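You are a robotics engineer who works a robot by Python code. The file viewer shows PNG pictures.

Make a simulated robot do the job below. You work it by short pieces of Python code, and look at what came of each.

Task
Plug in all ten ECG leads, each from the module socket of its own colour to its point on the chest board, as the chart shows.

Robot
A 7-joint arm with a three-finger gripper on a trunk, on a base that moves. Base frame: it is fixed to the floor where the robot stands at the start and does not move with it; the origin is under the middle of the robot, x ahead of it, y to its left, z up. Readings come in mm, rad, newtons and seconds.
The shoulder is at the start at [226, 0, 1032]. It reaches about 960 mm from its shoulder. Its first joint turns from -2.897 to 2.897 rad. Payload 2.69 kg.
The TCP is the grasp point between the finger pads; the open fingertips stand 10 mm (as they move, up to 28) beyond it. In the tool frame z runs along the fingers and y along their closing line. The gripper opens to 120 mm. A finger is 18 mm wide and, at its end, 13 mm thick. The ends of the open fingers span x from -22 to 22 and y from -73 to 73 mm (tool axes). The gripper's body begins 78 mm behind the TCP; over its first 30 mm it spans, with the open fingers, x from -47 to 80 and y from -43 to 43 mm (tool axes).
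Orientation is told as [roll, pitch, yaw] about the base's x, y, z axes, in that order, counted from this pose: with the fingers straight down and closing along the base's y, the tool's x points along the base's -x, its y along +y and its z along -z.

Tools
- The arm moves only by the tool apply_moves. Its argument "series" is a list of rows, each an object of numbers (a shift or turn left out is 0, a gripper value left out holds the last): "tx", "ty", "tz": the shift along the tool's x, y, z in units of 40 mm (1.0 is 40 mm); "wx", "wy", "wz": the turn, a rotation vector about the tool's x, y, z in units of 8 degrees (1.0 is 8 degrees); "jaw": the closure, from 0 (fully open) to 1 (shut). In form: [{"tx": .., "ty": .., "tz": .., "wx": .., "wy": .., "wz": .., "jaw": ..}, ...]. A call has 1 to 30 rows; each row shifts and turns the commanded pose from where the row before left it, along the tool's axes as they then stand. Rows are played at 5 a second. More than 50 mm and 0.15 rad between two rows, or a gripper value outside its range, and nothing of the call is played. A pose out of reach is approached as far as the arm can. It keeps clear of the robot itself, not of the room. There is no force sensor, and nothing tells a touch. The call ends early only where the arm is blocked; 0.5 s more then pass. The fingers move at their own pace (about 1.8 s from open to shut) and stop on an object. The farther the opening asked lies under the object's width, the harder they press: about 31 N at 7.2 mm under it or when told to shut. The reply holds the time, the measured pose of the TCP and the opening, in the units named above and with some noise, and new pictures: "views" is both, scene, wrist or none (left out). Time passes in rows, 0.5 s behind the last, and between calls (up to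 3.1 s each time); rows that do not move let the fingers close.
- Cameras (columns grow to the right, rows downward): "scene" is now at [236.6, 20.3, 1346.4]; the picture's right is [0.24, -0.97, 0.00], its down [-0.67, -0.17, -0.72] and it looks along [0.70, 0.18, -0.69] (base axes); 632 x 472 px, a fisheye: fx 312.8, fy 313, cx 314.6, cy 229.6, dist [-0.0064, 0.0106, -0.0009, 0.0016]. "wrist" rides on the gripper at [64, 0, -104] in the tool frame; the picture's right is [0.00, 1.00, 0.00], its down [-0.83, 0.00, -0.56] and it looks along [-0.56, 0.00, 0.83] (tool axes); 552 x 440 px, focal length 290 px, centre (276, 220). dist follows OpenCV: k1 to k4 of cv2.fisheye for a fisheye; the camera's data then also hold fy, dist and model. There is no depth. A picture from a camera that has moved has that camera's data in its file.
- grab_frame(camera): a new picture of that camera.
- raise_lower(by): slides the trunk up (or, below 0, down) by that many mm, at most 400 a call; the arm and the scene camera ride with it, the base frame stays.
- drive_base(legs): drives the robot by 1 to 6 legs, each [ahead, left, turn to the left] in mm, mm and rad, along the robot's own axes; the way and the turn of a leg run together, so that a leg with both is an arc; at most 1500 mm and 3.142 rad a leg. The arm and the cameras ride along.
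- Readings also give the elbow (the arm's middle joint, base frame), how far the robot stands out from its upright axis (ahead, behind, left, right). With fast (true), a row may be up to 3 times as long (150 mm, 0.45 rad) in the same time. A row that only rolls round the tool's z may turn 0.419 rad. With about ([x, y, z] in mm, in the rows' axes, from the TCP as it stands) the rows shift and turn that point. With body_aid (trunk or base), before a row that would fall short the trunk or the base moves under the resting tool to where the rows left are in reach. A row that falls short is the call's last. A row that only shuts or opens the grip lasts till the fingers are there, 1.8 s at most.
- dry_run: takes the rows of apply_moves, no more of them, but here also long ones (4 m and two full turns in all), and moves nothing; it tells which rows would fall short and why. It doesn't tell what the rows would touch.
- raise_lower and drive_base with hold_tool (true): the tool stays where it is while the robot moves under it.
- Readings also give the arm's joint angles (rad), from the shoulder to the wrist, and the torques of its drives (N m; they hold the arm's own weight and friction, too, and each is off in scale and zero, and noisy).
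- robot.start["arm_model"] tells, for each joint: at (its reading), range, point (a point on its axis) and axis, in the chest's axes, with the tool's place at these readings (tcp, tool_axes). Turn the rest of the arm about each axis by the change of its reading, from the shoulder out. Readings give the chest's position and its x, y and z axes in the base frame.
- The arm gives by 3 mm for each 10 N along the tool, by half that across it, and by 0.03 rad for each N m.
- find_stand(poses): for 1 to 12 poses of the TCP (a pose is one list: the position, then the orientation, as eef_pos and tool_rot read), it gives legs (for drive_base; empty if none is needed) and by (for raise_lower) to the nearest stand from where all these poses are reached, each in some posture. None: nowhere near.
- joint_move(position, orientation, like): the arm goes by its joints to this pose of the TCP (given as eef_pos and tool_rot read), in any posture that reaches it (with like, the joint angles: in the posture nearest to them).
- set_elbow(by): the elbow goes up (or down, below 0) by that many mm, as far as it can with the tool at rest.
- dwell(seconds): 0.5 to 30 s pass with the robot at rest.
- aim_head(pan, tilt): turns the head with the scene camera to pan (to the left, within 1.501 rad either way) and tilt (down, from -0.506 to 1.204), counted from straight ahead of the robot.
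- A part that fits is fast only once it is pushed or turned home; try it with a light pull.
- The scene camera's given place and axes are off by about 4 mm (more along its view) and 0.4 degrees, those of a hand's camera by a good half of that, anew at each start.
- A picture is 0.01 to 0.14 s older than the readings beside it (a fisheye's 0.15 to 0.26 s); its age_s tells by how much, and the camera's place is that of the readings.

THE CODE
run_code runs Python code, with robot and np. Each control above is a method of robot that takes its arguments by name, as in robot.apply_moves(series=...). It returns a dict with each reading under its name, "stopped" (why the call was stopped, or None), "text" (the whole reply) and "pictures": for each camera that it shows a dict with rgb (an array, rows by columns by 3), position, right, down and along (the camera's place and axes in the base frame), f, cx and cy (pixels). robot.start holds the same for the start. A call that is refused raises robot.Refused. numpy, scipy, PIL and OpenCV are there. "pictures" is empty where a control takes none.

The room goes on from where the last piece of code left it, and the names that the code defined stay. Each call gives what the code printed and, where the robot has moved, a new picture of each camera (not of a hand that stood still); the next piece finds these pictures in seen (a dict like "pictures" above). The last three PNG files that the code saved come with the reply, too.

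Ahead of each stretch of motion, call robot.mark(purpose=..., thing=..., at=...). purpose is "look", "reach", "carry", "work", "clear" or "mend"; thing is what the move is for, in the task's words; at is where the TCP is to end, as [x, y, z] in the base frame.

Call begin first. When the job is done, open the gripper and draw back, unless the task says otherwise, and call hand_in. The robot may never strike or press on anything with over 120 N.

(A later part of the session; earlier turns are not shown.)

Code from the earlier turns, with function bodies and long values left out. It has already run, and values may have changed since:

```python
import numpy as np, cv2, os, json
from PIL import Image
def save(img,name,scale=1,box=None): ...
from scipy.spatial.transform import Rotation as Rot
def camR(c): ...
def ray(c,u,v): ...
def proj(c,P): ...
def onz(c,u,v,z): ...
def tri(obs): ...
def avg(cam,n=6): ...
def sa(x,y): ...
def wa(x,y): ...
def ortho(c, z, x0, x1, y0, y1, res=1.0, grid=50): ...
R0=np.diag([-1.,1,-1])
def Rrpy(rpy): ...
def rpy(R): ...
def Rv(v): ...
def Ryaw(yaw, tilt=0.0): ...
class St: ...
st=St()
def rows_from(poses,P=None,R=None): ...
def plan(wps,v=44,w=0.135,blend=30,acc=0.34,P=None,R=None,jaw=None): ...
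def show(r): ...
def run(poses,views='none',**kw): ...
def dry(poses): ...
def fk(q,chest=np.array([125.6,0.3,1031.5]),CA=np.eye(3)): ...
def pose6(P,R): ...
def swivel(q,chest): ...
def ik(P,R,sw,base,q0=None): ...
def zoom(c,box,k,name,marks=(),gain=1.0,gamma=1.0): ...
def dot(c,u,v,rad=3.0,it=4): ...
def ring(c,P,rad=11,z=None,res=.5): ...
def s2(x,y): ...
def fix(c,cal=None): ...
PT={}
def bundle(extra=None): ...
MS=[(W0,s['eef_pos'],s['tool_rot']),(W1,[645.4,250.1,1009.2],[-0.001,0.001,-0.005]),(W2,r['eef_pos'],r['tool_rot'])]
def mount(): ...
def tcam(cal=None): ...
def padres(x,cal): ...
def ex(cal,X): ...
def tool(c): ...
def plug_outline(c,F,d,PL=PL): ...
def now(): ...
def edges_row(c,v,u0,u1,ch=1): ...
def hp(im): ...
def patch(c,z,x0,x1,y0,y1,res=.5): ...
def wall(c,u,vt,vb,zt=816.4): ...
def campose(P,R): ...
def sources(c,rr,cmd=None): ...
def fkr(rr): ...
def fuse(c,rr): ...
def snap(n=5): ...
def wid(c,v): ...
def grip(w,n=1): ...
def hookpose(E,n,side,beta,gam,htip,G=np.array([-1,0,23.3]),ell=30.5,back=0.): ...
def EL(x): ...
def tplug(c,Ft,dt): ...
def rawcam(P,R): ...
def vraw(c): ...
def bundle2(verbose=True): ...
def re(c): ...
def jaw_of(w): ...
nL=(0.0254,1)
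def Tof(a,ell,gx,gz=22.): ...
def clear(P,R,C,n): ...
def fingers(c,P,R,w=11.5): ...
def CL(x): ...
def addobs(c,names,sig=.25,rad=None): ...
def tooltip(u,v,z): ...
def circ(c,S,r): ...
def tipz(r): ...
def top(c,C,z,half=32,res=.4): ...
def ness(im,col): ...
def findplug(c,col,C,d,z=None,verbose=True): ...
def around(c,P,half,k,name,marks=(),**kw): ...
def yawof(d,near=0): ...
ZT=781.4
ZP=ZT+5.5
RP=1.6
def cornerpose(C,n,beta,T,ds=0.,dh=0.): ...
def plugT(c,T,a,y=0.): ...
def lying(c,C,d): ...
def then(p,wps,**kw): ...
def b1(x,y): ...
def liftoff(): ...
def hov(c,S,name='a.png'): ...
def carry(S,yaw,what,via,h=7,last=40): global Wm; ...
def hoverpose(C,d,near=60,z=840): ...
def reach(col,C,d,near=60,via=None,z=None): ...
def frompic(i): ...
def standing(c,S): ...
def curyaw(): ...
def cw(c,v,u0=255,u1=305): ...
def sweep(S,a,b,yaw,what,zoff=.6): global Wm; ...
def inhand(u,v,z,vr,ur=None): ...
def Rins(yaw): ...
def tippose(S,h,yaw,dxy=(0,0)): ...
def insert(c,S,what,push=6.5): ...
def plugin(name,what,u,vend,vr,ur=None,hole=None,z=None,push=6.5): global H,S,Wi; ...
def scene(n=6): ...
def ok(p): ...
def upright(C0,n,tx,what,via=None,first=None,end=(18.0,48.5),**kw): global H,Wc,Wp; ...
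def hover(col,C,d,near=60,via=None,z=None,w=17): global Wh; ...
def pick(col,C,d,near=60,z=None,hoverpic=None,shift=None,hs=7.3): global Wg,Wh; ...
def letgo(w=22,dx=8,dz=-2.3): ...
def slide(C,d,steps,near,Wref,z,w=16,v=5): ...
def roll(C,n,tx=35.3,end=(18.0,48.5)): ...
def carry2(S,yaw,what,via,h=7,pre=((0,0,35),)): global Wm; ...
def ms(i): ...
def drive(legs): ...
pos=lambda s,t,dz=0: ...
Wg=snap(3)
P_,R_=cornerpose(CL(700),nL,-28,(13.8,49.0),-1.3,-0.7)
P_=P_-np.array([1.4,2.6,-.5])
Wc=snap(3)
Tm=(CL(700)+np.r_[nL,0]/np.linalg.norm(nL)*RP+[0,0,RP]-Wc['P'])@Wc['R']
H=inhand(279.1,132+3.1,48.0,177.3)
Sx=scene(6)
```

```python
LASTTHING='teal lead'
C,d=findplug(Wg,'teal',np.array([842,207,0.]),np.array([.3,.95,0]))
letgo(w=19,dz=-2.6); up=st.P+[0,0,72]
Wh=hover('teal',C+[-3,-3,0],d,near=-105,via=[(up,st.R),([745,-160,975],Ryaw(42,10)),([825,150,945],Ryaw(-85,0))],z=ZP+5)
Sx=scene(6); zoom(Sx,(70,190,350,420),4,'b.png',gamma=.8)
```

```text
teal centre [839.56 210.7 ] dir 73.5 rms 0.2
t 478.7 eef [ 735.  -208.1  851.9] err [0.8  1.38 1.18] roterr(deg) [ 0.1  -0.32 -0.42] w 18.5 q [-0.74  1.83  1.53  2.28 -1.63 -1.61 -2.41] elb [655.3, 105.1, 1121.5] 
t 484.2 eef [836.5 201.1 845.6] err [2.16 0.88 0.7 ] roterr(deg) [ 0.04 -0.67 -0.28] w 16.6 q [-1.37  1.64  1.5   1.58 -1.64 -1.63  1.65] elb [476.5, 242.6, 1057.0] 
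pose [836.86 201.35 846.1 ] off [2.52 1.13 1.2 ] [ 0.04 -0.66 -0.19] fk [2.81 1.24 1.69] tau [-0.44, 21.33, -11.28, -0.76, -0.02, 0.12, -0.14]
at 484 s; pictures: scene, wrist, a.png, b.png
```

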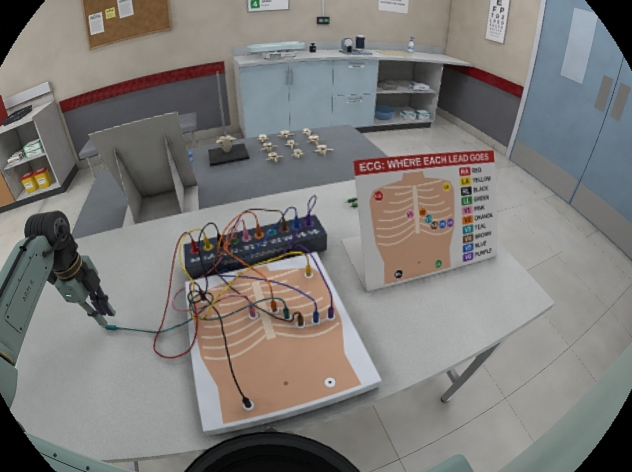

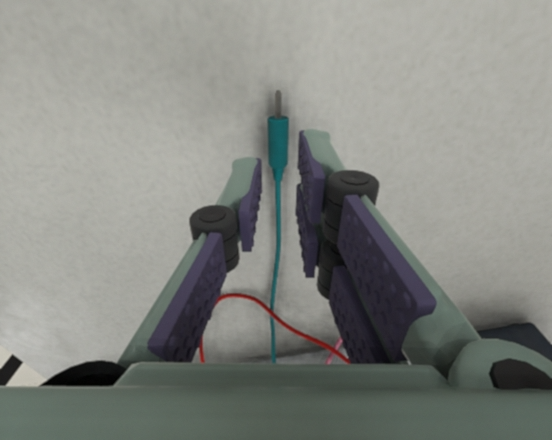

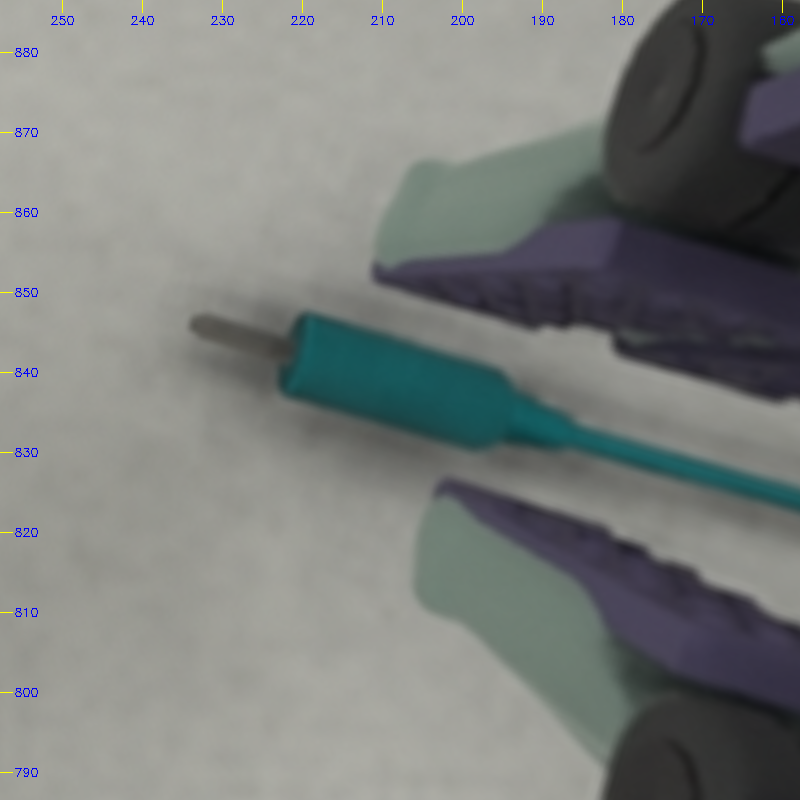

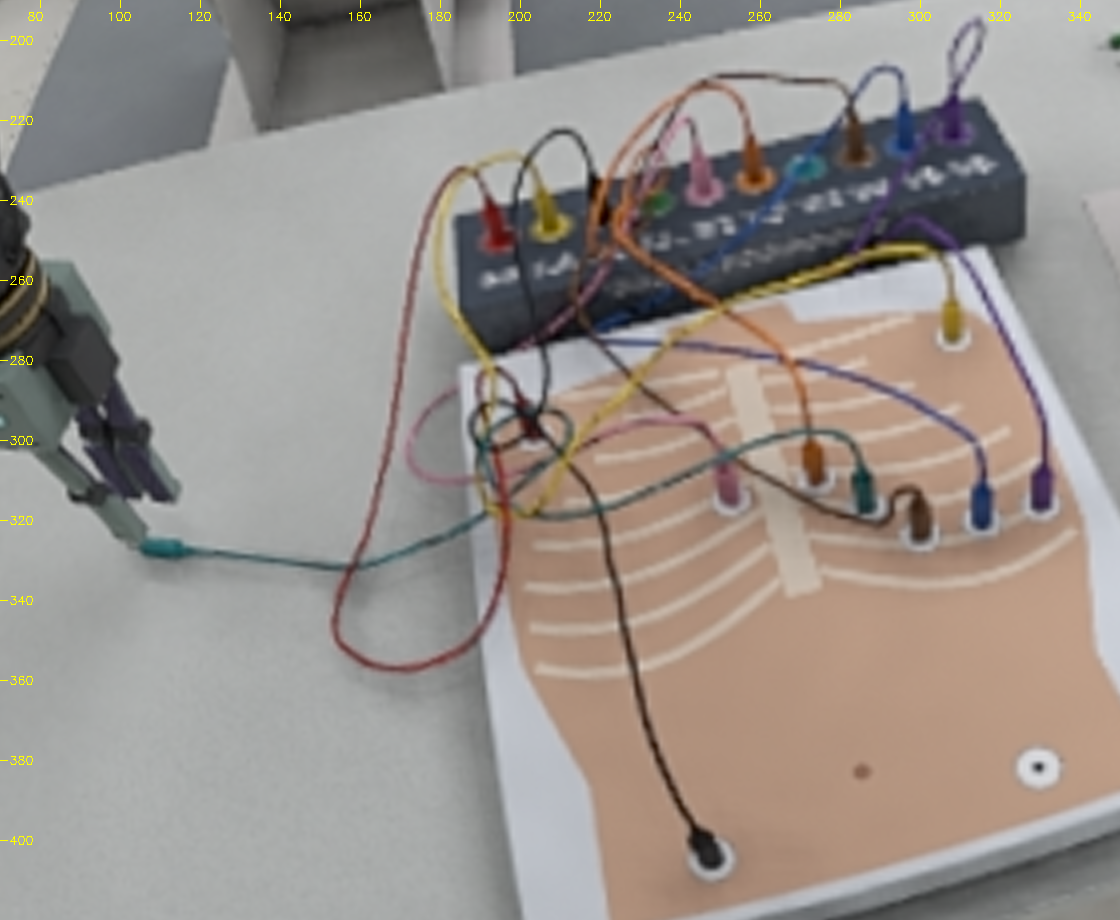

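```python
ct=pick('teal',C,d,near=-105,hoverpic=Wh)
if ct is not None:
    for xw in (655,665,675,685):
        Tm=upright(CL(xw),nL,ct[0]+25.6,'teal lead',first=[(st.P+[0,0,28],None),([760,215,845],Ryaw(-55,0)),([675,165,845],Ryaw(5,0)),([xw-3,85,845],Ryaw(60,12))])
        if np.linalg.norm(st.P[:2]-[xw,35])<20: print(xw); break
    Sx=scene(6); zoom(Sx,(70,190,350,420),4,'c.png',gamma=.8)
```

```text
teal centre [838.28 206.31] dir 73.3 rms 0.09
t 485.9 eef [836.4 200.  809.8] err [2.07 2.51 2.7 ] roterr(deg) [ 0.   -0.78 -0.41] w 12.0 q [-1.38  1.58  1.54  1.6  -1.58 -1.59  1.65] elb [476.7, 245.1, 1031.7] 
pose [836.38 198.73 809.36] off [2.04 1.24 2.26] [ 0.02 -0.76 -0.46] fk [2.12 1.13 2.11] tau [-0.24, 20.91, -11.25, -0.01, 0.06, 0.05, -0.11]
plug in tool [ 8.51 -0.7  22.49]
t 492.2 eef [657.5  32.1 822.6] err [1.81 2.71 1.48] roterr(deg) [-0.1  -0.72 -0.42] w 12.0 q [-1.38  1.9   1.65  2.53 -1.49 -1.65 -2.68] elb [470.3, 225.8, 1142.2] 
pose [656.15  32.74 822.65] off [0.47 3.35 1.53] [-0.07 -0.67 -0.39] fk [-0.37  3.41  1.79] tau [-0.06, 12.75, -7.5, -1.77, 0.38, -0.56, -0.11]
corr [0.37 2.68 0.75]
t 495.0 eef [657.3  36.9 819.8] err [1.77 1.42 1.24] roterr(deg) [-0.17 -0.73 -0.4 ] w 12.0 q [-1.81  1.5   1.53  2.26 -1.91 -1.47 -1.98] elb [319.2, 253.5, 1010.1] 
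pose [657.35  38.86 818.73] off [1.81 3.38 0.16] [-0.13 -0.7  -0.35] fk [ 2.85  3.89 -0.19] tau [-0.51, 13.84, -9.52, 0.65, -0.91, 0.29, -0.12]
corner in tool [18.14  1.64 46.56]
655
at 495 s; pictures: scene, wrist, b.png, a.png, c.png
```

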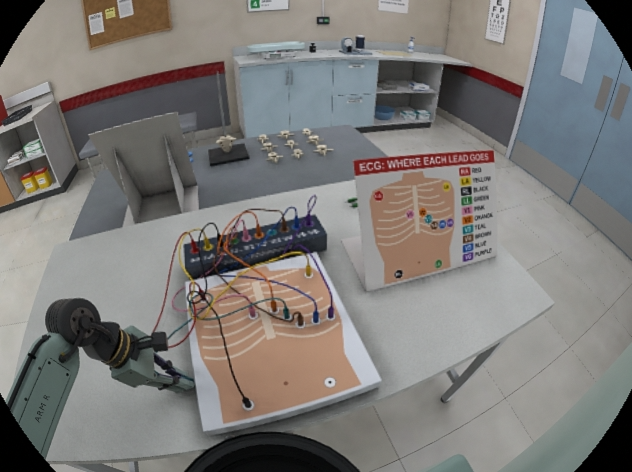

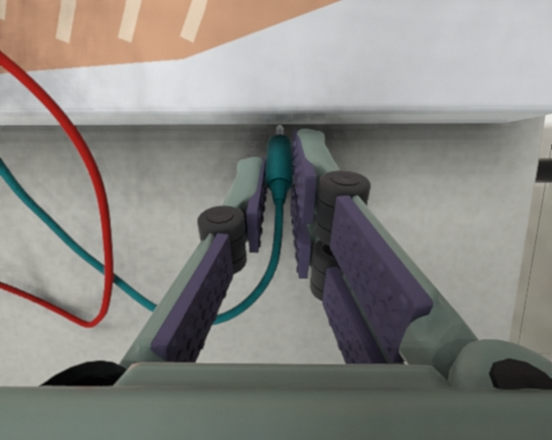

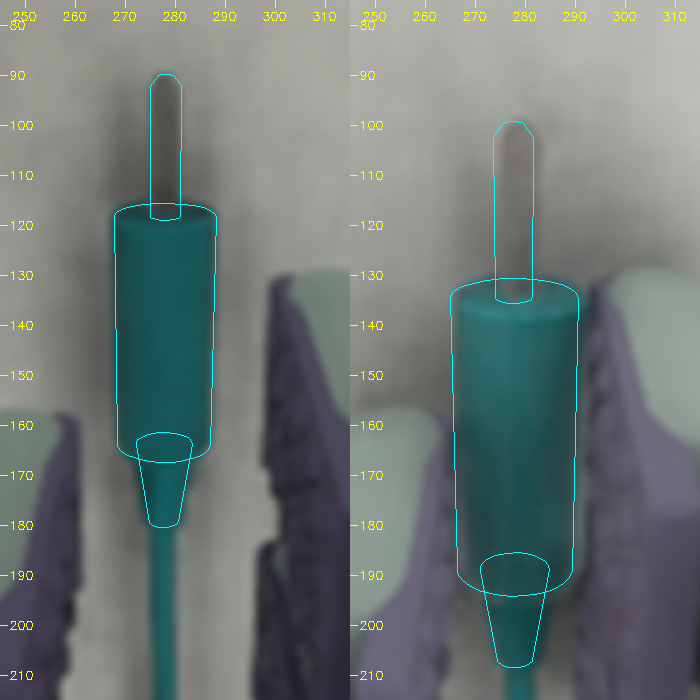

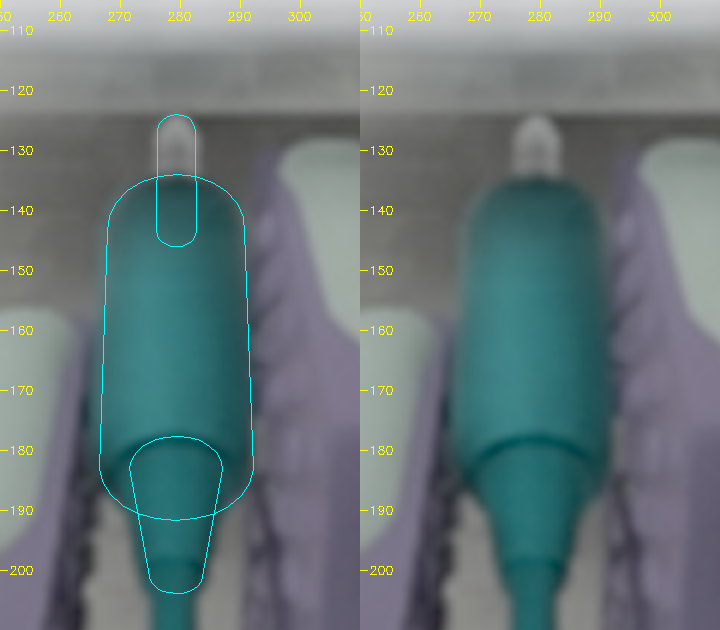

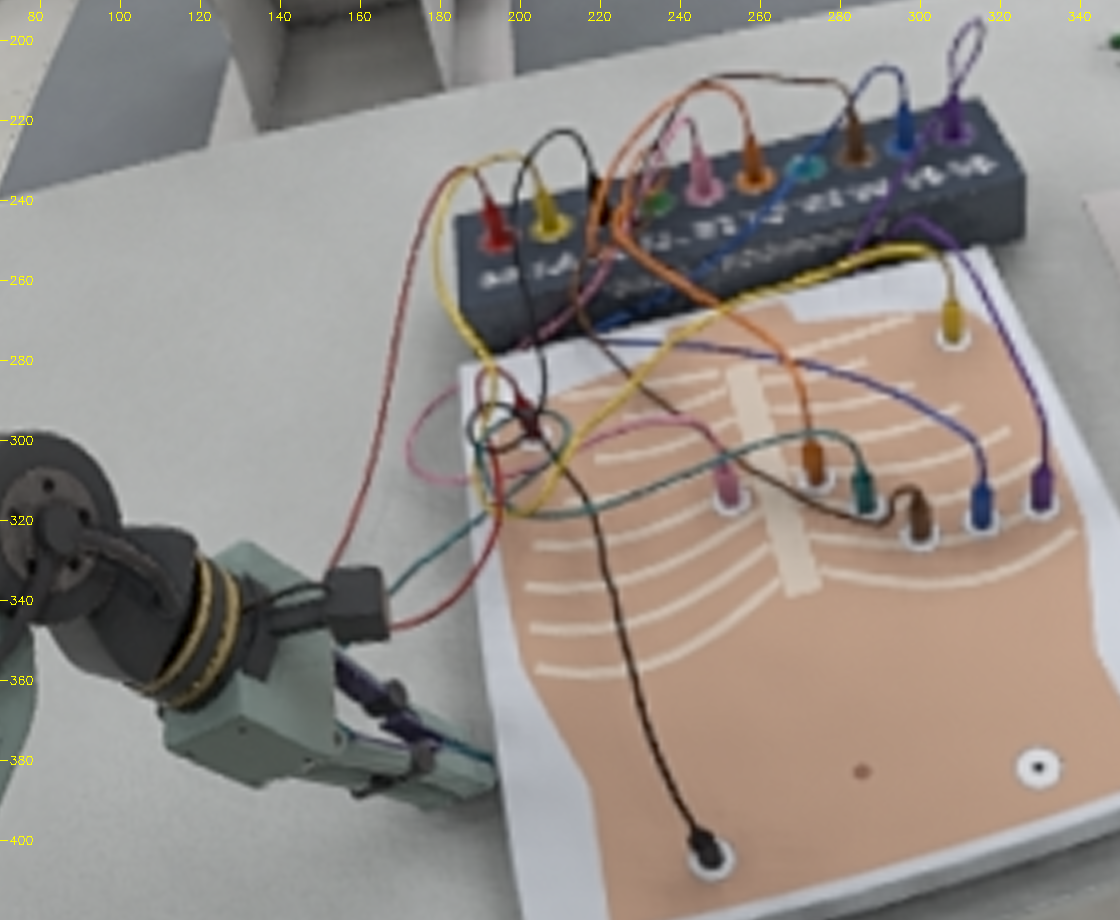

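```python
H=inhand(279.5,124.2+3.1,46.8,178.0); print(H)
Ph,Rh=tippose(PT['teal'],7,100)
p1=then(liftoff(),[([660,50,895],Ryaw(86,-10)),([690,-20,955],Ryaw(75,2)),([760,-130,975],Ryaw(70,10)),([880,-195,985],Ryaw(88,18))],blend=25)
p2=then(p1,[(Ph+[0,5,80],Rh),(Ph,Rh)])
if ok(p2):
    robot.mark(purpose='carry',thing='teal lead',at=[float(v) for v in Ph])
    run(p1); W=snap(3); Sx=scene(6); zoom(Sx,(110,190,350,420),4.5,'a.png',gamma=.8)
```

```text
{'T': array([17.48,  0.09, 46.8 ]), 'a': np.float64(21.0), 'fy': 0.0}
t 498.4 eef [ 878.7 -194.2  987.5] err [-1.3  0.8  2.5] roterr(deg) [-0.03 -0.49 -0.38] w 12.0 q [-0.53  2.06  1.58  1.57 -1.88 -1.82 -2.55] elb [663.6, 27.0, 1198.1] 
pose [ 878.02 -194.12  987.47] off [-1.98  0.88  2.47] [-0.04 -0.46 -0.39] fk [-2.2   0.48  2.25] tau [-0.69, 19.69, -9.54, -3.67, 0.39, -0.37, -0.17]
at 498 s; pictures: scene, wrist, a.png
```

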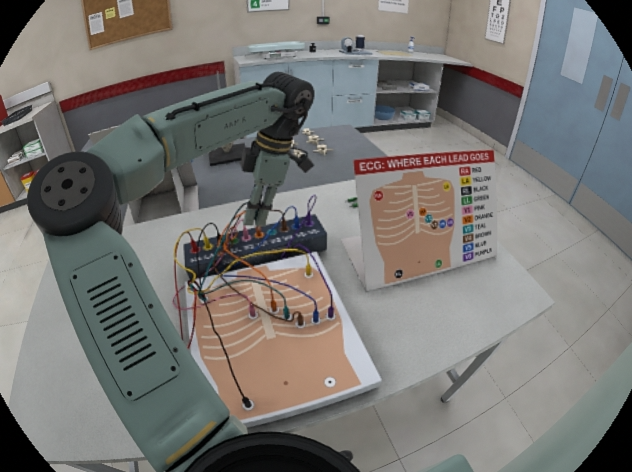

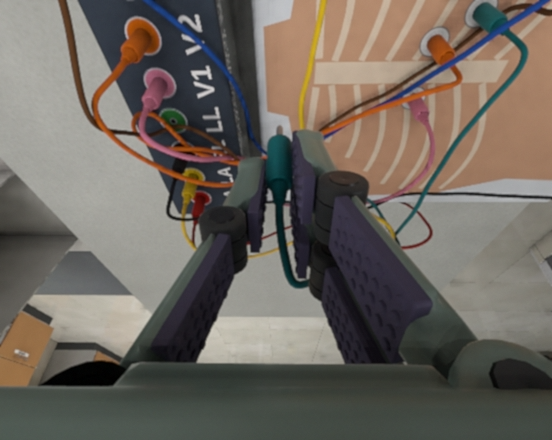

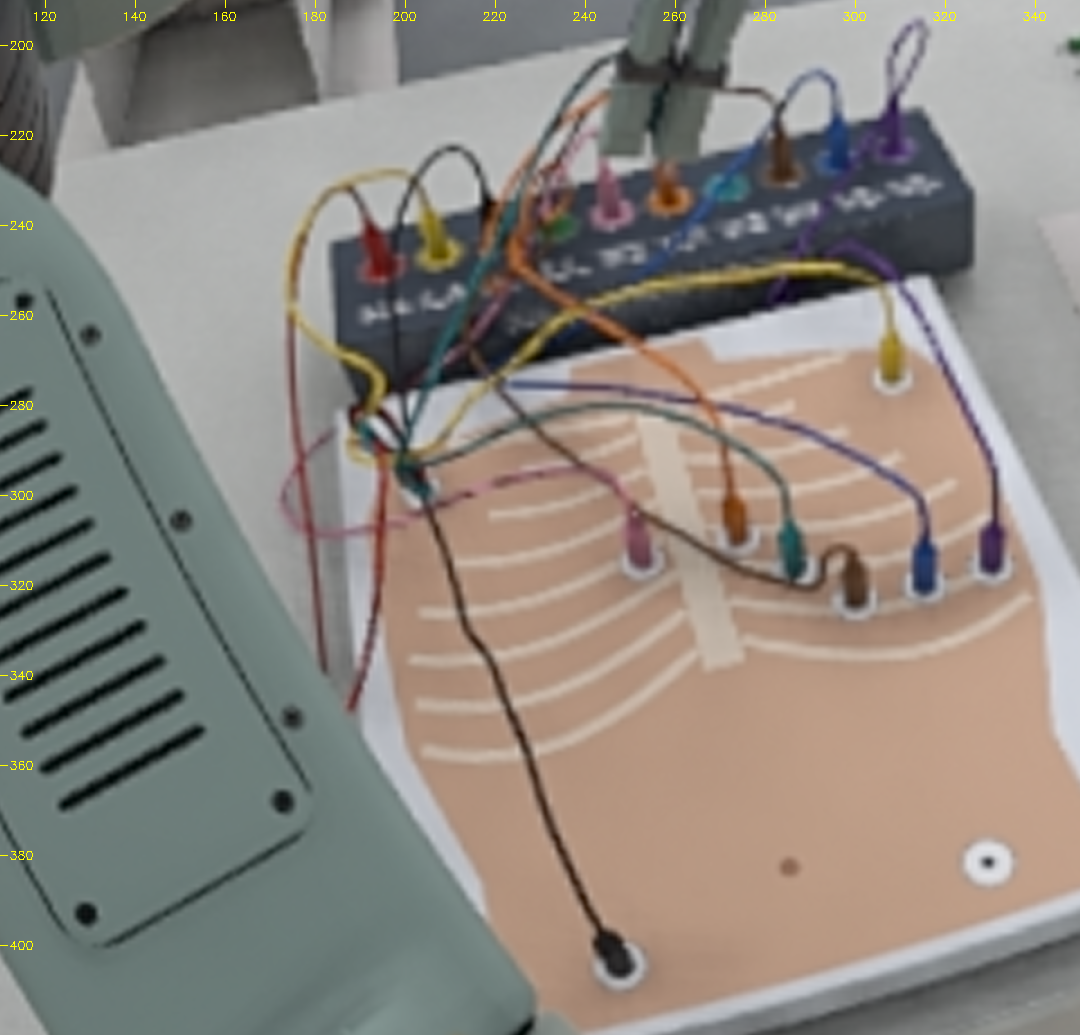

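```python
p=plan([(Ph+[-25,3,72],Rh),(Ph+[-15,0,28],Rh)],v=30,blend=12)
p=then(p,[(Ph+[6,0,18],Rh),(Ph+[5,0,6],Rh),(Ph,Rh)],v=10,blend=3,acc=.6)
run(p); Wm=snap(4); hov(Wm,PT['teal'])
Sx=scene(6); zoom(Sx,(110,190,350,420),4.5,'b.png',gamma=.8)
```

```text
t 501.4 eef [ 972.7 -239.5  904.2] err [-0.42  1.85  3.43] roterr(deg) [ 0.2  -0.62 -0.15] w 12.0 q [-0.17  1.86  1.8   1.04 -1.72 -1.83 -2.55] elb [718.7, -79.2, 1125.0] 
pose [ 972.62 -238.52  904.79] off [-0.5   2.83  4.02] [ 0.16 -0.64 -0.19] fk [-0.09  3.33  4.25] tau [-0.23, 25.08, -8.47, -2.58, 0.31, -0.46, -0.06]
socket px [280.92 107.28]
at 503 s; pictures: scene, wrist, a.png, b.png
```

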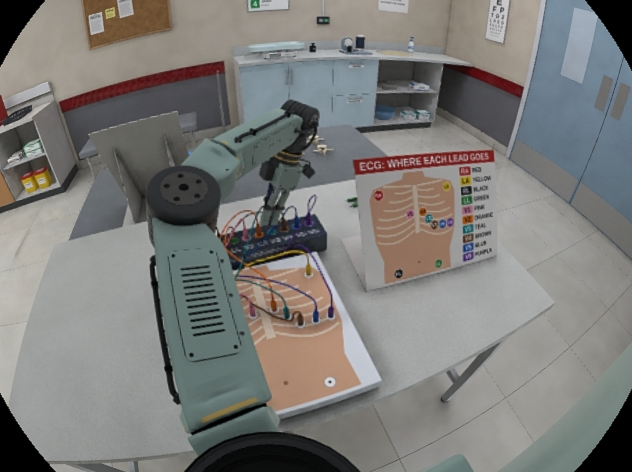

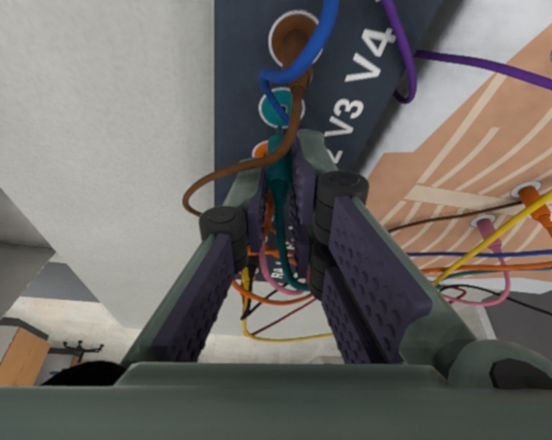

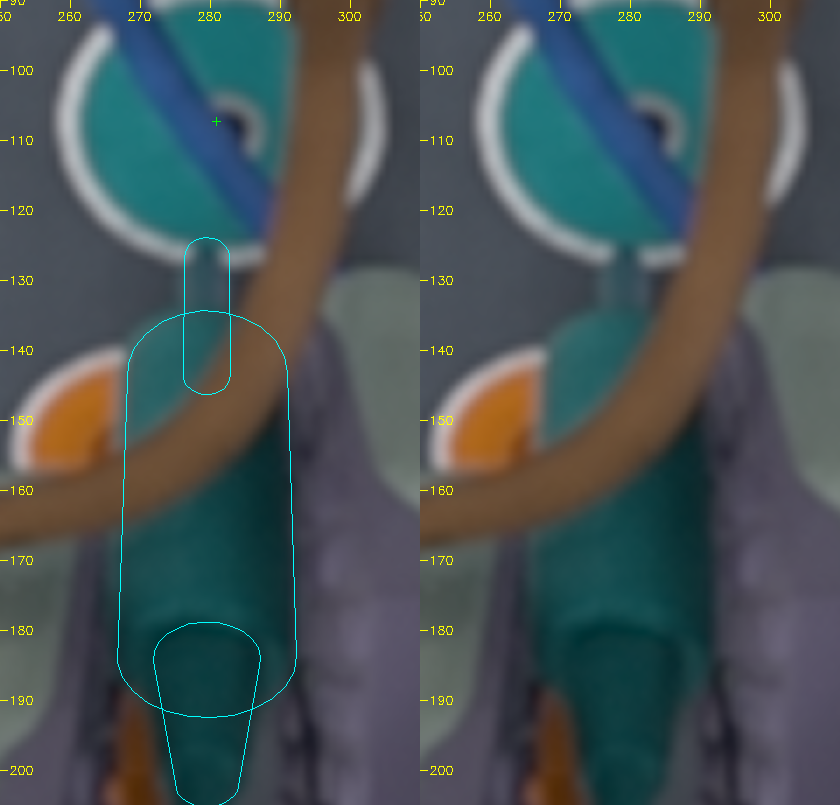

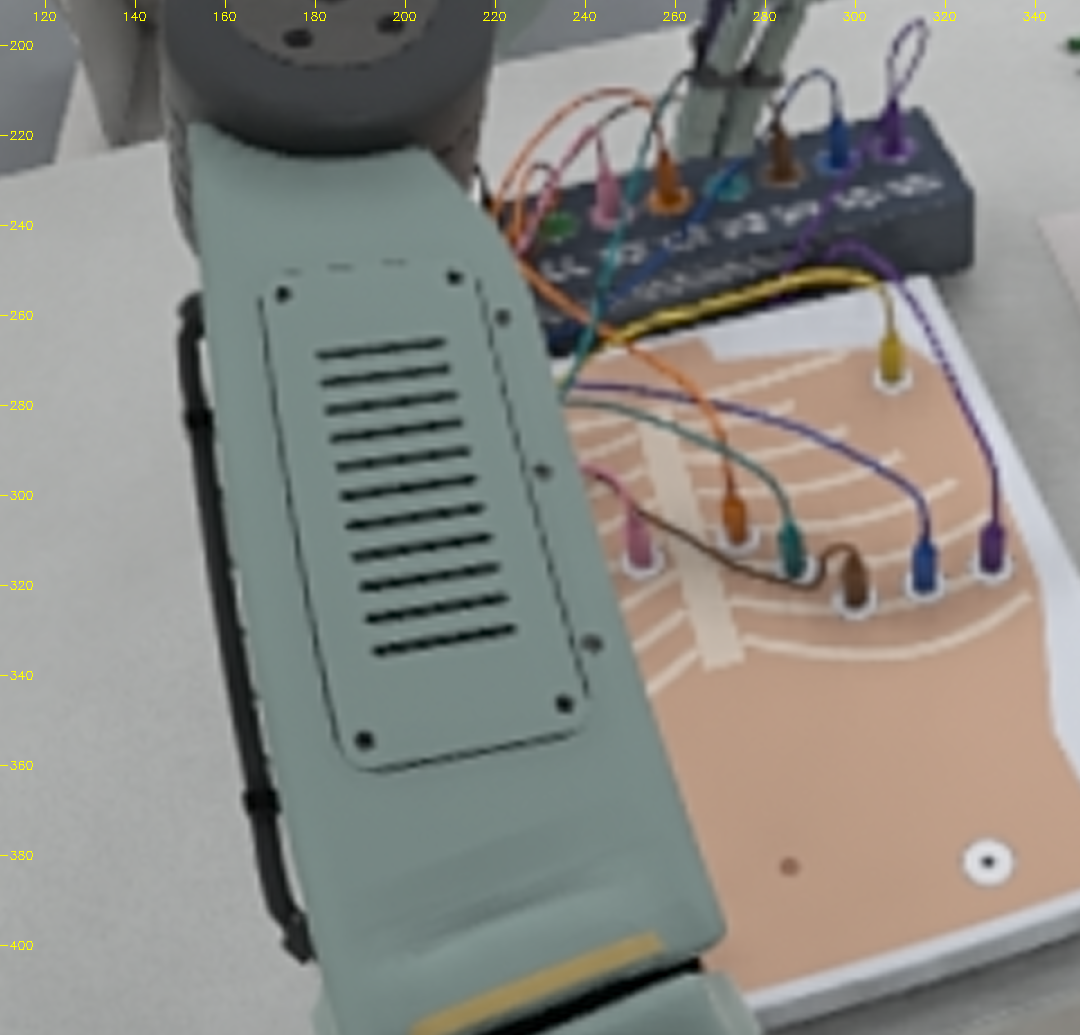

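```python
mk=[]
for px in ((265,78),(268,93),(276.5,107),(286,120)):
    pts=np.array([onz(Wm,*px,z) for z in (844,850,856,862,868,874,880)]); print(px,np.round(pts[[0,2,4,6]],0).tolist()); mk+= [proj(Sx,pts)]+[proj(Sx,pts[0])]
Image.fromarray(np.concatenate([zoom(Sx,(255,205,295,250),14,None,marks=mk,gamma=.7),zoom(Sx,(255,205,295,250),14,None,gamma=.7)],1)).save('a.png')
zoom(Wm,(230,0,350,140),6,'b.png',gamma=.7)
print(proj(Sx,PT['teal']))
```

```text
(265, 78) [[983.0, -256.0, 844.0], [984.0, -263.0, 856.0], [984.0, -269.0, 868.0], [985.0, -276.0, 880.0]]
(268, 93) [[981.0, -249.0, 844.0], [982.0, -256.0, 856.0], [982.0, -263.0, 868.0], [983.0, -271.0, 880.0]]
(276.5, 107) [[975.0, -242.0, 844.0], [977.0, -250.0, 856.0], [978.0, -258.0, 868.0], [979.0, -266.0, 880.0]]
(286, 120) [[969.0, -235.0, 844.0], [971.0, -244.0, 856.0], [973.0, -252.0, 868.0], [974.0, -261.0, 880.0]]
[271.67 231.6 ]
at 503 s; pictures: a.png, b.png
```

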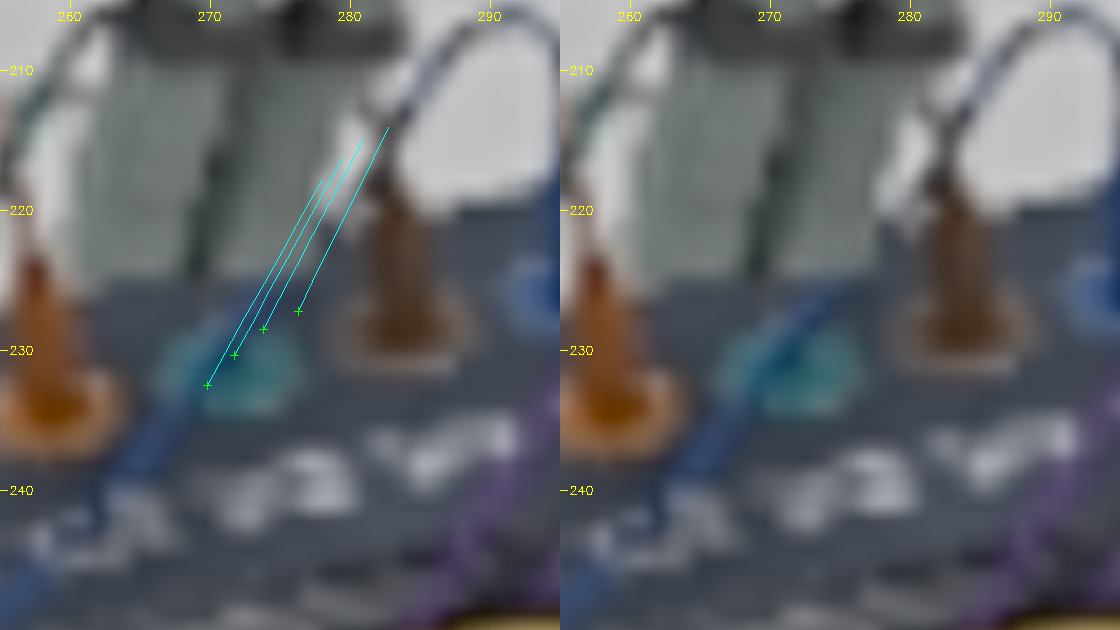

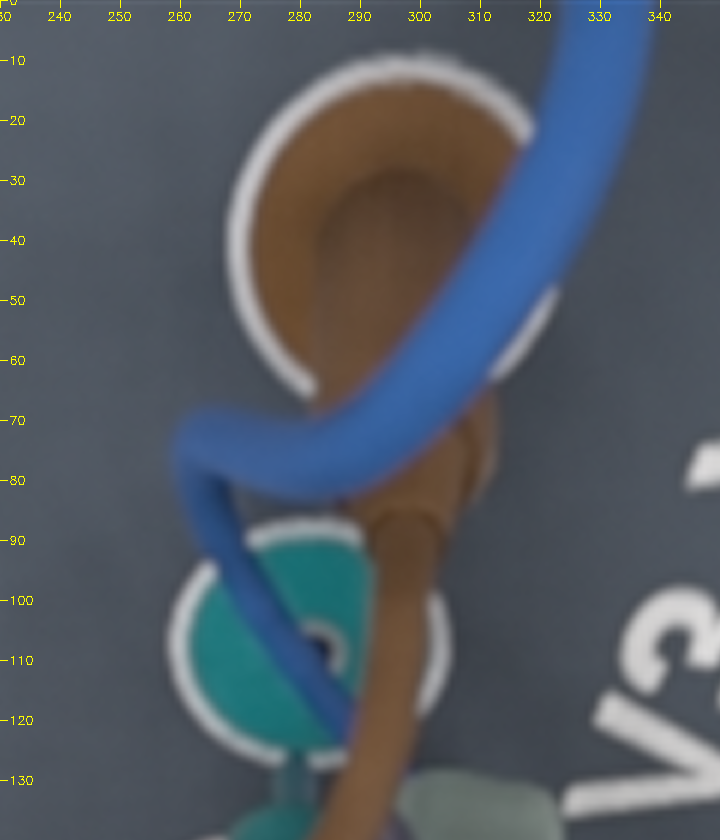

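```python
S=onz(Wm,282.4,108.4,PT['teal'][2]); print(S,S-PT['teal']); PT['teal']=S
off=Wm['P']-st.P
tp=lambda dx,dy,h:(tippose(S+[dx,dy,0],h,100)[0]-off,Rh)
robot.mark(purpose='mend',thing='blue lead over the teal socket',at=[float(v) for v in tp(0,0,6)[0]])
p=plan([tp(7,4,9),tp(7,4,.3)],v=7,blend=0,acc=.6)
p=then(p,[tp(-26,-9,.3)],v=7,acc=.6)
p=then(p,[tp(-14,-3,2),tp(0,0,5)],v=8,blend=0,acc=.6)
run(p); Wm=snap(3); hov(Wm,S)
```

```text
[ 972.06 -240.42  842.21] [-0.88  0.51  0.  ]
t 506.0 eef [ 972.2 -243.3  897.3] err [-0.53  0.37  2.55] roterr(deg) [ 0.18 -0.51 -0.22] w 12.0 q [-0.16  1.85  1.8   1.04 -1.72 -1.83 -2.56] elb [719.5, -82.7, 1121.7] 
pose [ 972.45 -241.9   897.57] off [-0.28  1.77  2.82] [ 0.15 -0.6  -0.21] fk [-0.06  2.08  3.11] tau [-0.45, 26.07, -8.21, -2.48, 0.52, -0.31, -0.14]
socket px [280.7  122.37]
at 506 s; pictures: scene, wrist, a.png
```

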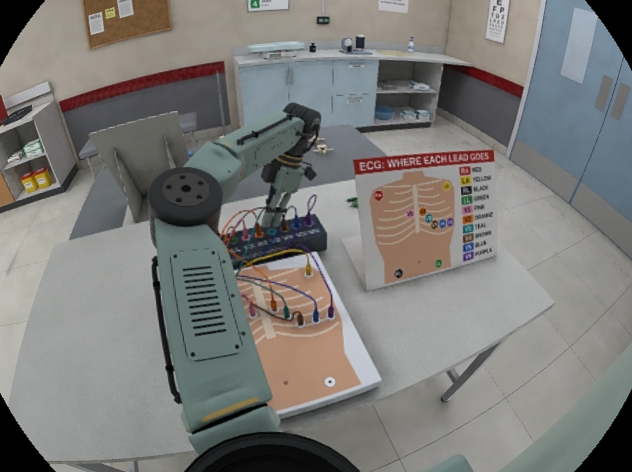

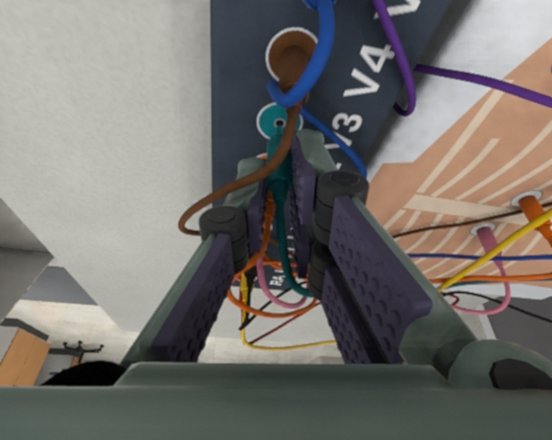

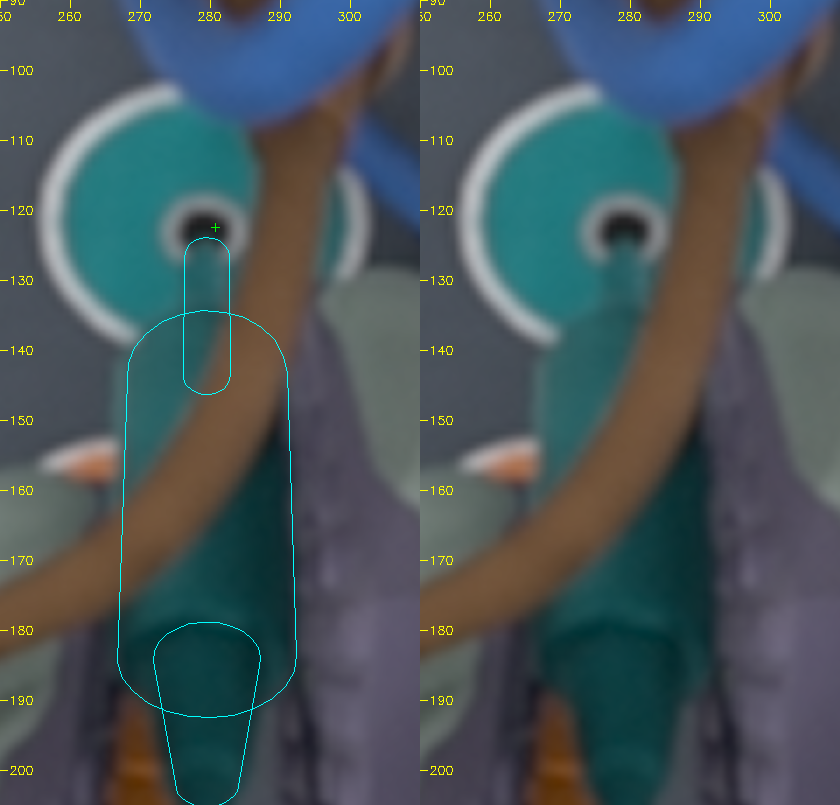

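```python
Wi=plugin('teal','teal lead',279.2,124.0,178.6,ur=278.8,hole=(279.1,123.1),z=46.6)
zoom(Wi,(230,70,340,205),6,'b.png',gamma=0.6)
```

```text
{'T': array([17.64, -0.06, 46.6 ]), 'a': np.float64(21.6), 'fy': np.float64(0.003858702945614058)}
S [ 972.8  -239.83  842.21] [0.73 0.59 0.  ]
tip err [ 0.19 -1.71  5.54]
t 507.5 eef [ 971.6 -241.6  888.1] err [-0.84  0.91  4.39] roterr(deg) [-0.09 -0.82 -0.25] w 12.0 q [-0.16  1.85  1.83  1.05 -1.74 -1.8  -2.57] elb [719.4, -82.3, 1124.3] 
  first push: tip [-0.4  -0.93 -4.14]
t 508.6 eef [ 972.8 -242.1  878.1] err [0.36 0.41 7.79] roterr(deg) [-0.25 -0.9  -0.27] w 12.0 q [-0.16  1.84  1.83  1.06 -1.72 -1.79 -2.58] elb [721.6, -78.5, 1115.4] 
  pressed: tip [ -0.08  -2.54 -11.45] force ~ 24.6
t 509.4 eef [ 973.  -242.1  878.2] err [ 0.56  0.41 -1.86] roterr(deg) [-0.21 -0.46 -0.39] w 12.0 q [-0.17  1.84  1.83  1.06 -1.72 -1.8  -2.57] elb [719.9, -78.6, 1117.2] 
  pulled: tip [ -0.12  -1.07 -13.42]
pose [ 972.08 -241.19  878.96] off [-0.36  1.32 -1.1 ] [-0.3  -0.51 -0.31] fk [-0.14  1.39 -1.15] tau [-2.08, 30.54, -9.47, -4.24, 1.11, -1.42, -0.09]
at 509 s; pictures: scene, wrist, a.png, b.png
```

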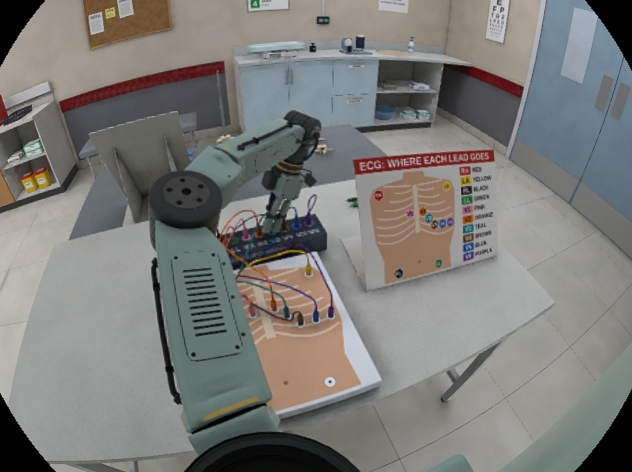

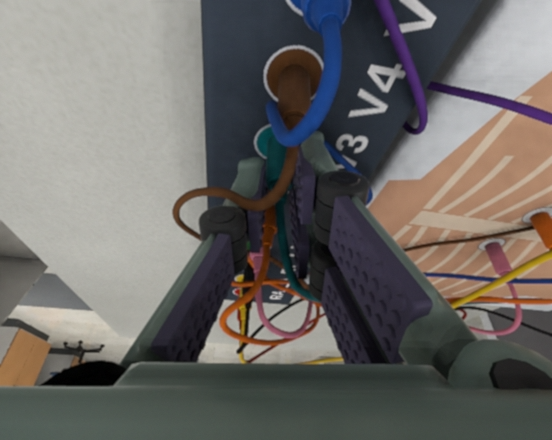

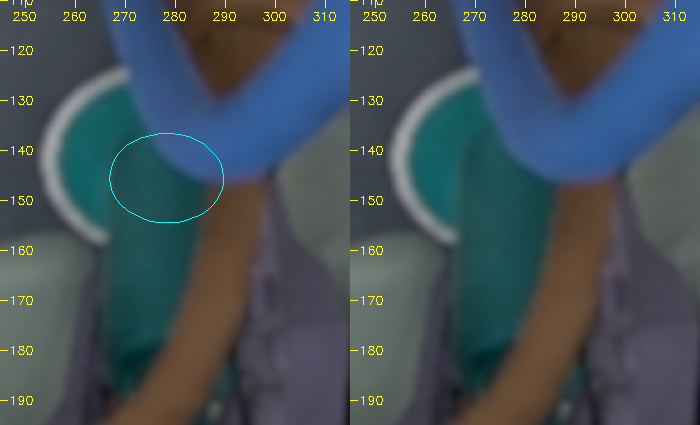

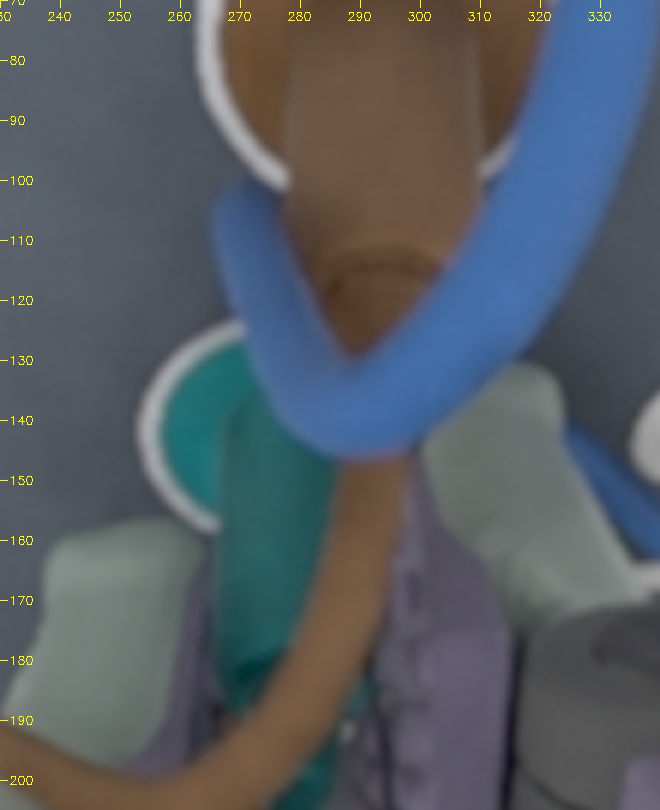

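```python
AM=robot.start['arm_model']; print(AM)
def rpy(R): return Rot.from_matrix(R@R0.T).as_euler('xyz').tolist()
print(rpy(st.R),st.last['tool_rot'])
def pose(P,R): return [float(v) for v in P]+rpy(R)
nR=-np.array(nL); CR=lambda x:np.array([x,CL(x)[1]-326.5,ZT])
pre,CP=roll(CR(660),nR)
PS=[pose([1075,-529,808],Ryaw(-90)),pose([1105,-529,808],Ryaw(-90)),pose(*pre),pose(*CP[-1]),pose(*tippose(PT['green'],-13,-80)),pose(*tippose(PT['LL'],-13,-60))]
for sub in ([0,1,2,3,4,5],[0,1],[2,3,4,5]):
    r=robot.find_stand(poses=[PS[i] for i in sub]); print(r['text'])
```

```text
{'at': [-1.91236, 1.73294, 1.11736, 1.88443, -1.88356, -1.93976, -0.06964], 'range': [[-2.86234, 2.86234], [-1.15192, 2.16421], [-2.56563, 2.56563], [0.03491, 2.56563], [-2.86234, 2.86234], [-2.00713, 2.00713], [-3.00197, 3.00197]], 'point': [[100.0, 0.0, 100.0], [100.0, 0.0, 0.0], [64.3, 100.4, 17.4], [11.7, 343.0, 73.4], [117.3, 369.4, 125.1], [345.0, 353.8, 213.6], [345.0, 353.8, 143.6]], 'axis': [[0.0, 0.0, -1.0], [0.9422, 0.3349, 0.0], [-0.3305, 0.9299, 0.1614], [0.3641, 0.2834, -0.8872], [0.9302, -0.0638, 0.3614], [-0.0685, -0.9977, 0.0], [0.0007, -0.0001, -1.0]], 'slides': [False, False, False, False, False, False, False], 'tcp': [345.2, 353.8, -21.8], 'tool_axes': [[-1.0, -0.0012, -0.0007], [-0.0012, 1.0, -0.0001], [0.0007, -0.0001, -1.0]]}
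[-0.004150137158793754, -0.3769881708336045, 1.746857015588191] [-0.012, -0.372, 1.743]
legs: [[150.0, -375.0, 0.0], [0.0, 0.0, 0.524]]
by: -200.0
legs: [[225.0, -150.0, 0.0]]
by: 0.0
legs: [[75.0, 75.0, 0.0]]
by: -200.0
at 509 s; pictures: scene, wrist
```

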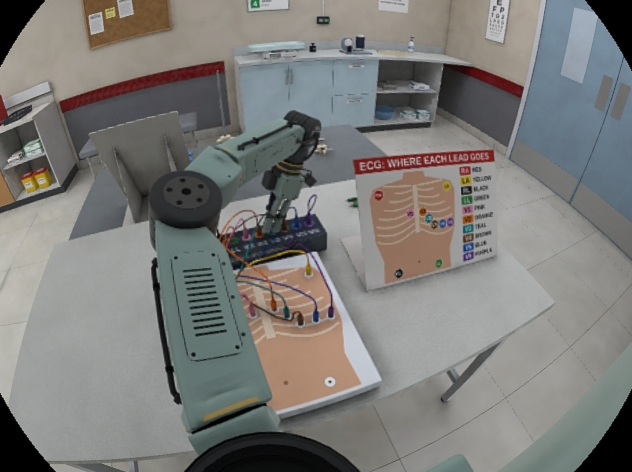

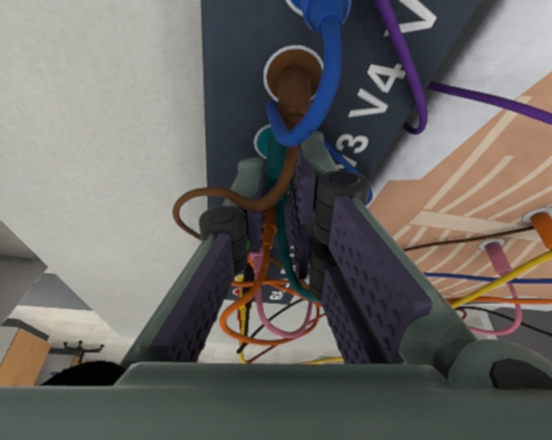

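```python
for i in range(60,len(MS)):
    p_=MS[i][1]
    if abs(p_[1]-454)<5 or abs(p_[0]-575)<10 or abs(p_[0]-702)<2: print(i,p_)
def ring(x,y,z,r):
    t=np.linspace(0,2*np.pi,60); return np.c_[x+r*np.cos(t),y+r*np.sin(t),np.full(60,z)]
i1=[i for i in range(len(MS)) if abs(MS[i][1][0]-575)<10][-1]; c=ms(i1)
zoom(c,(0,0,552,440),2,'a.png',marks=[proj(c,ring(24,-104,0,306)),proj(c,ring(24,-104,300,306)),proj(c,np.array([24,-104,0.]))],gamma=.8)
c=fix(robot.start['pictures']['scene']); zoom(c,(0,0,632,472),2,'b.png')
Sx=scene(6); zoom(Sx,(300,230,632,472),3,'c.png',gamma=.8)
```

```text
70 [644.6, 453.8, 1087.9]
124 [581.0, -39.3, 909.6]
125 [576.9, -81.5, 875.9]
126 [574.9, -83.6, 854.1]
127 [701.9, 191.6, 950.7]
141 [702.6, 31.5, 821.0]
142 [702.6, 36.8, 821.1]
143 [702.9, 36.3, 820.6]
at 509 s; pictures: a.png, b.png, c.png
```

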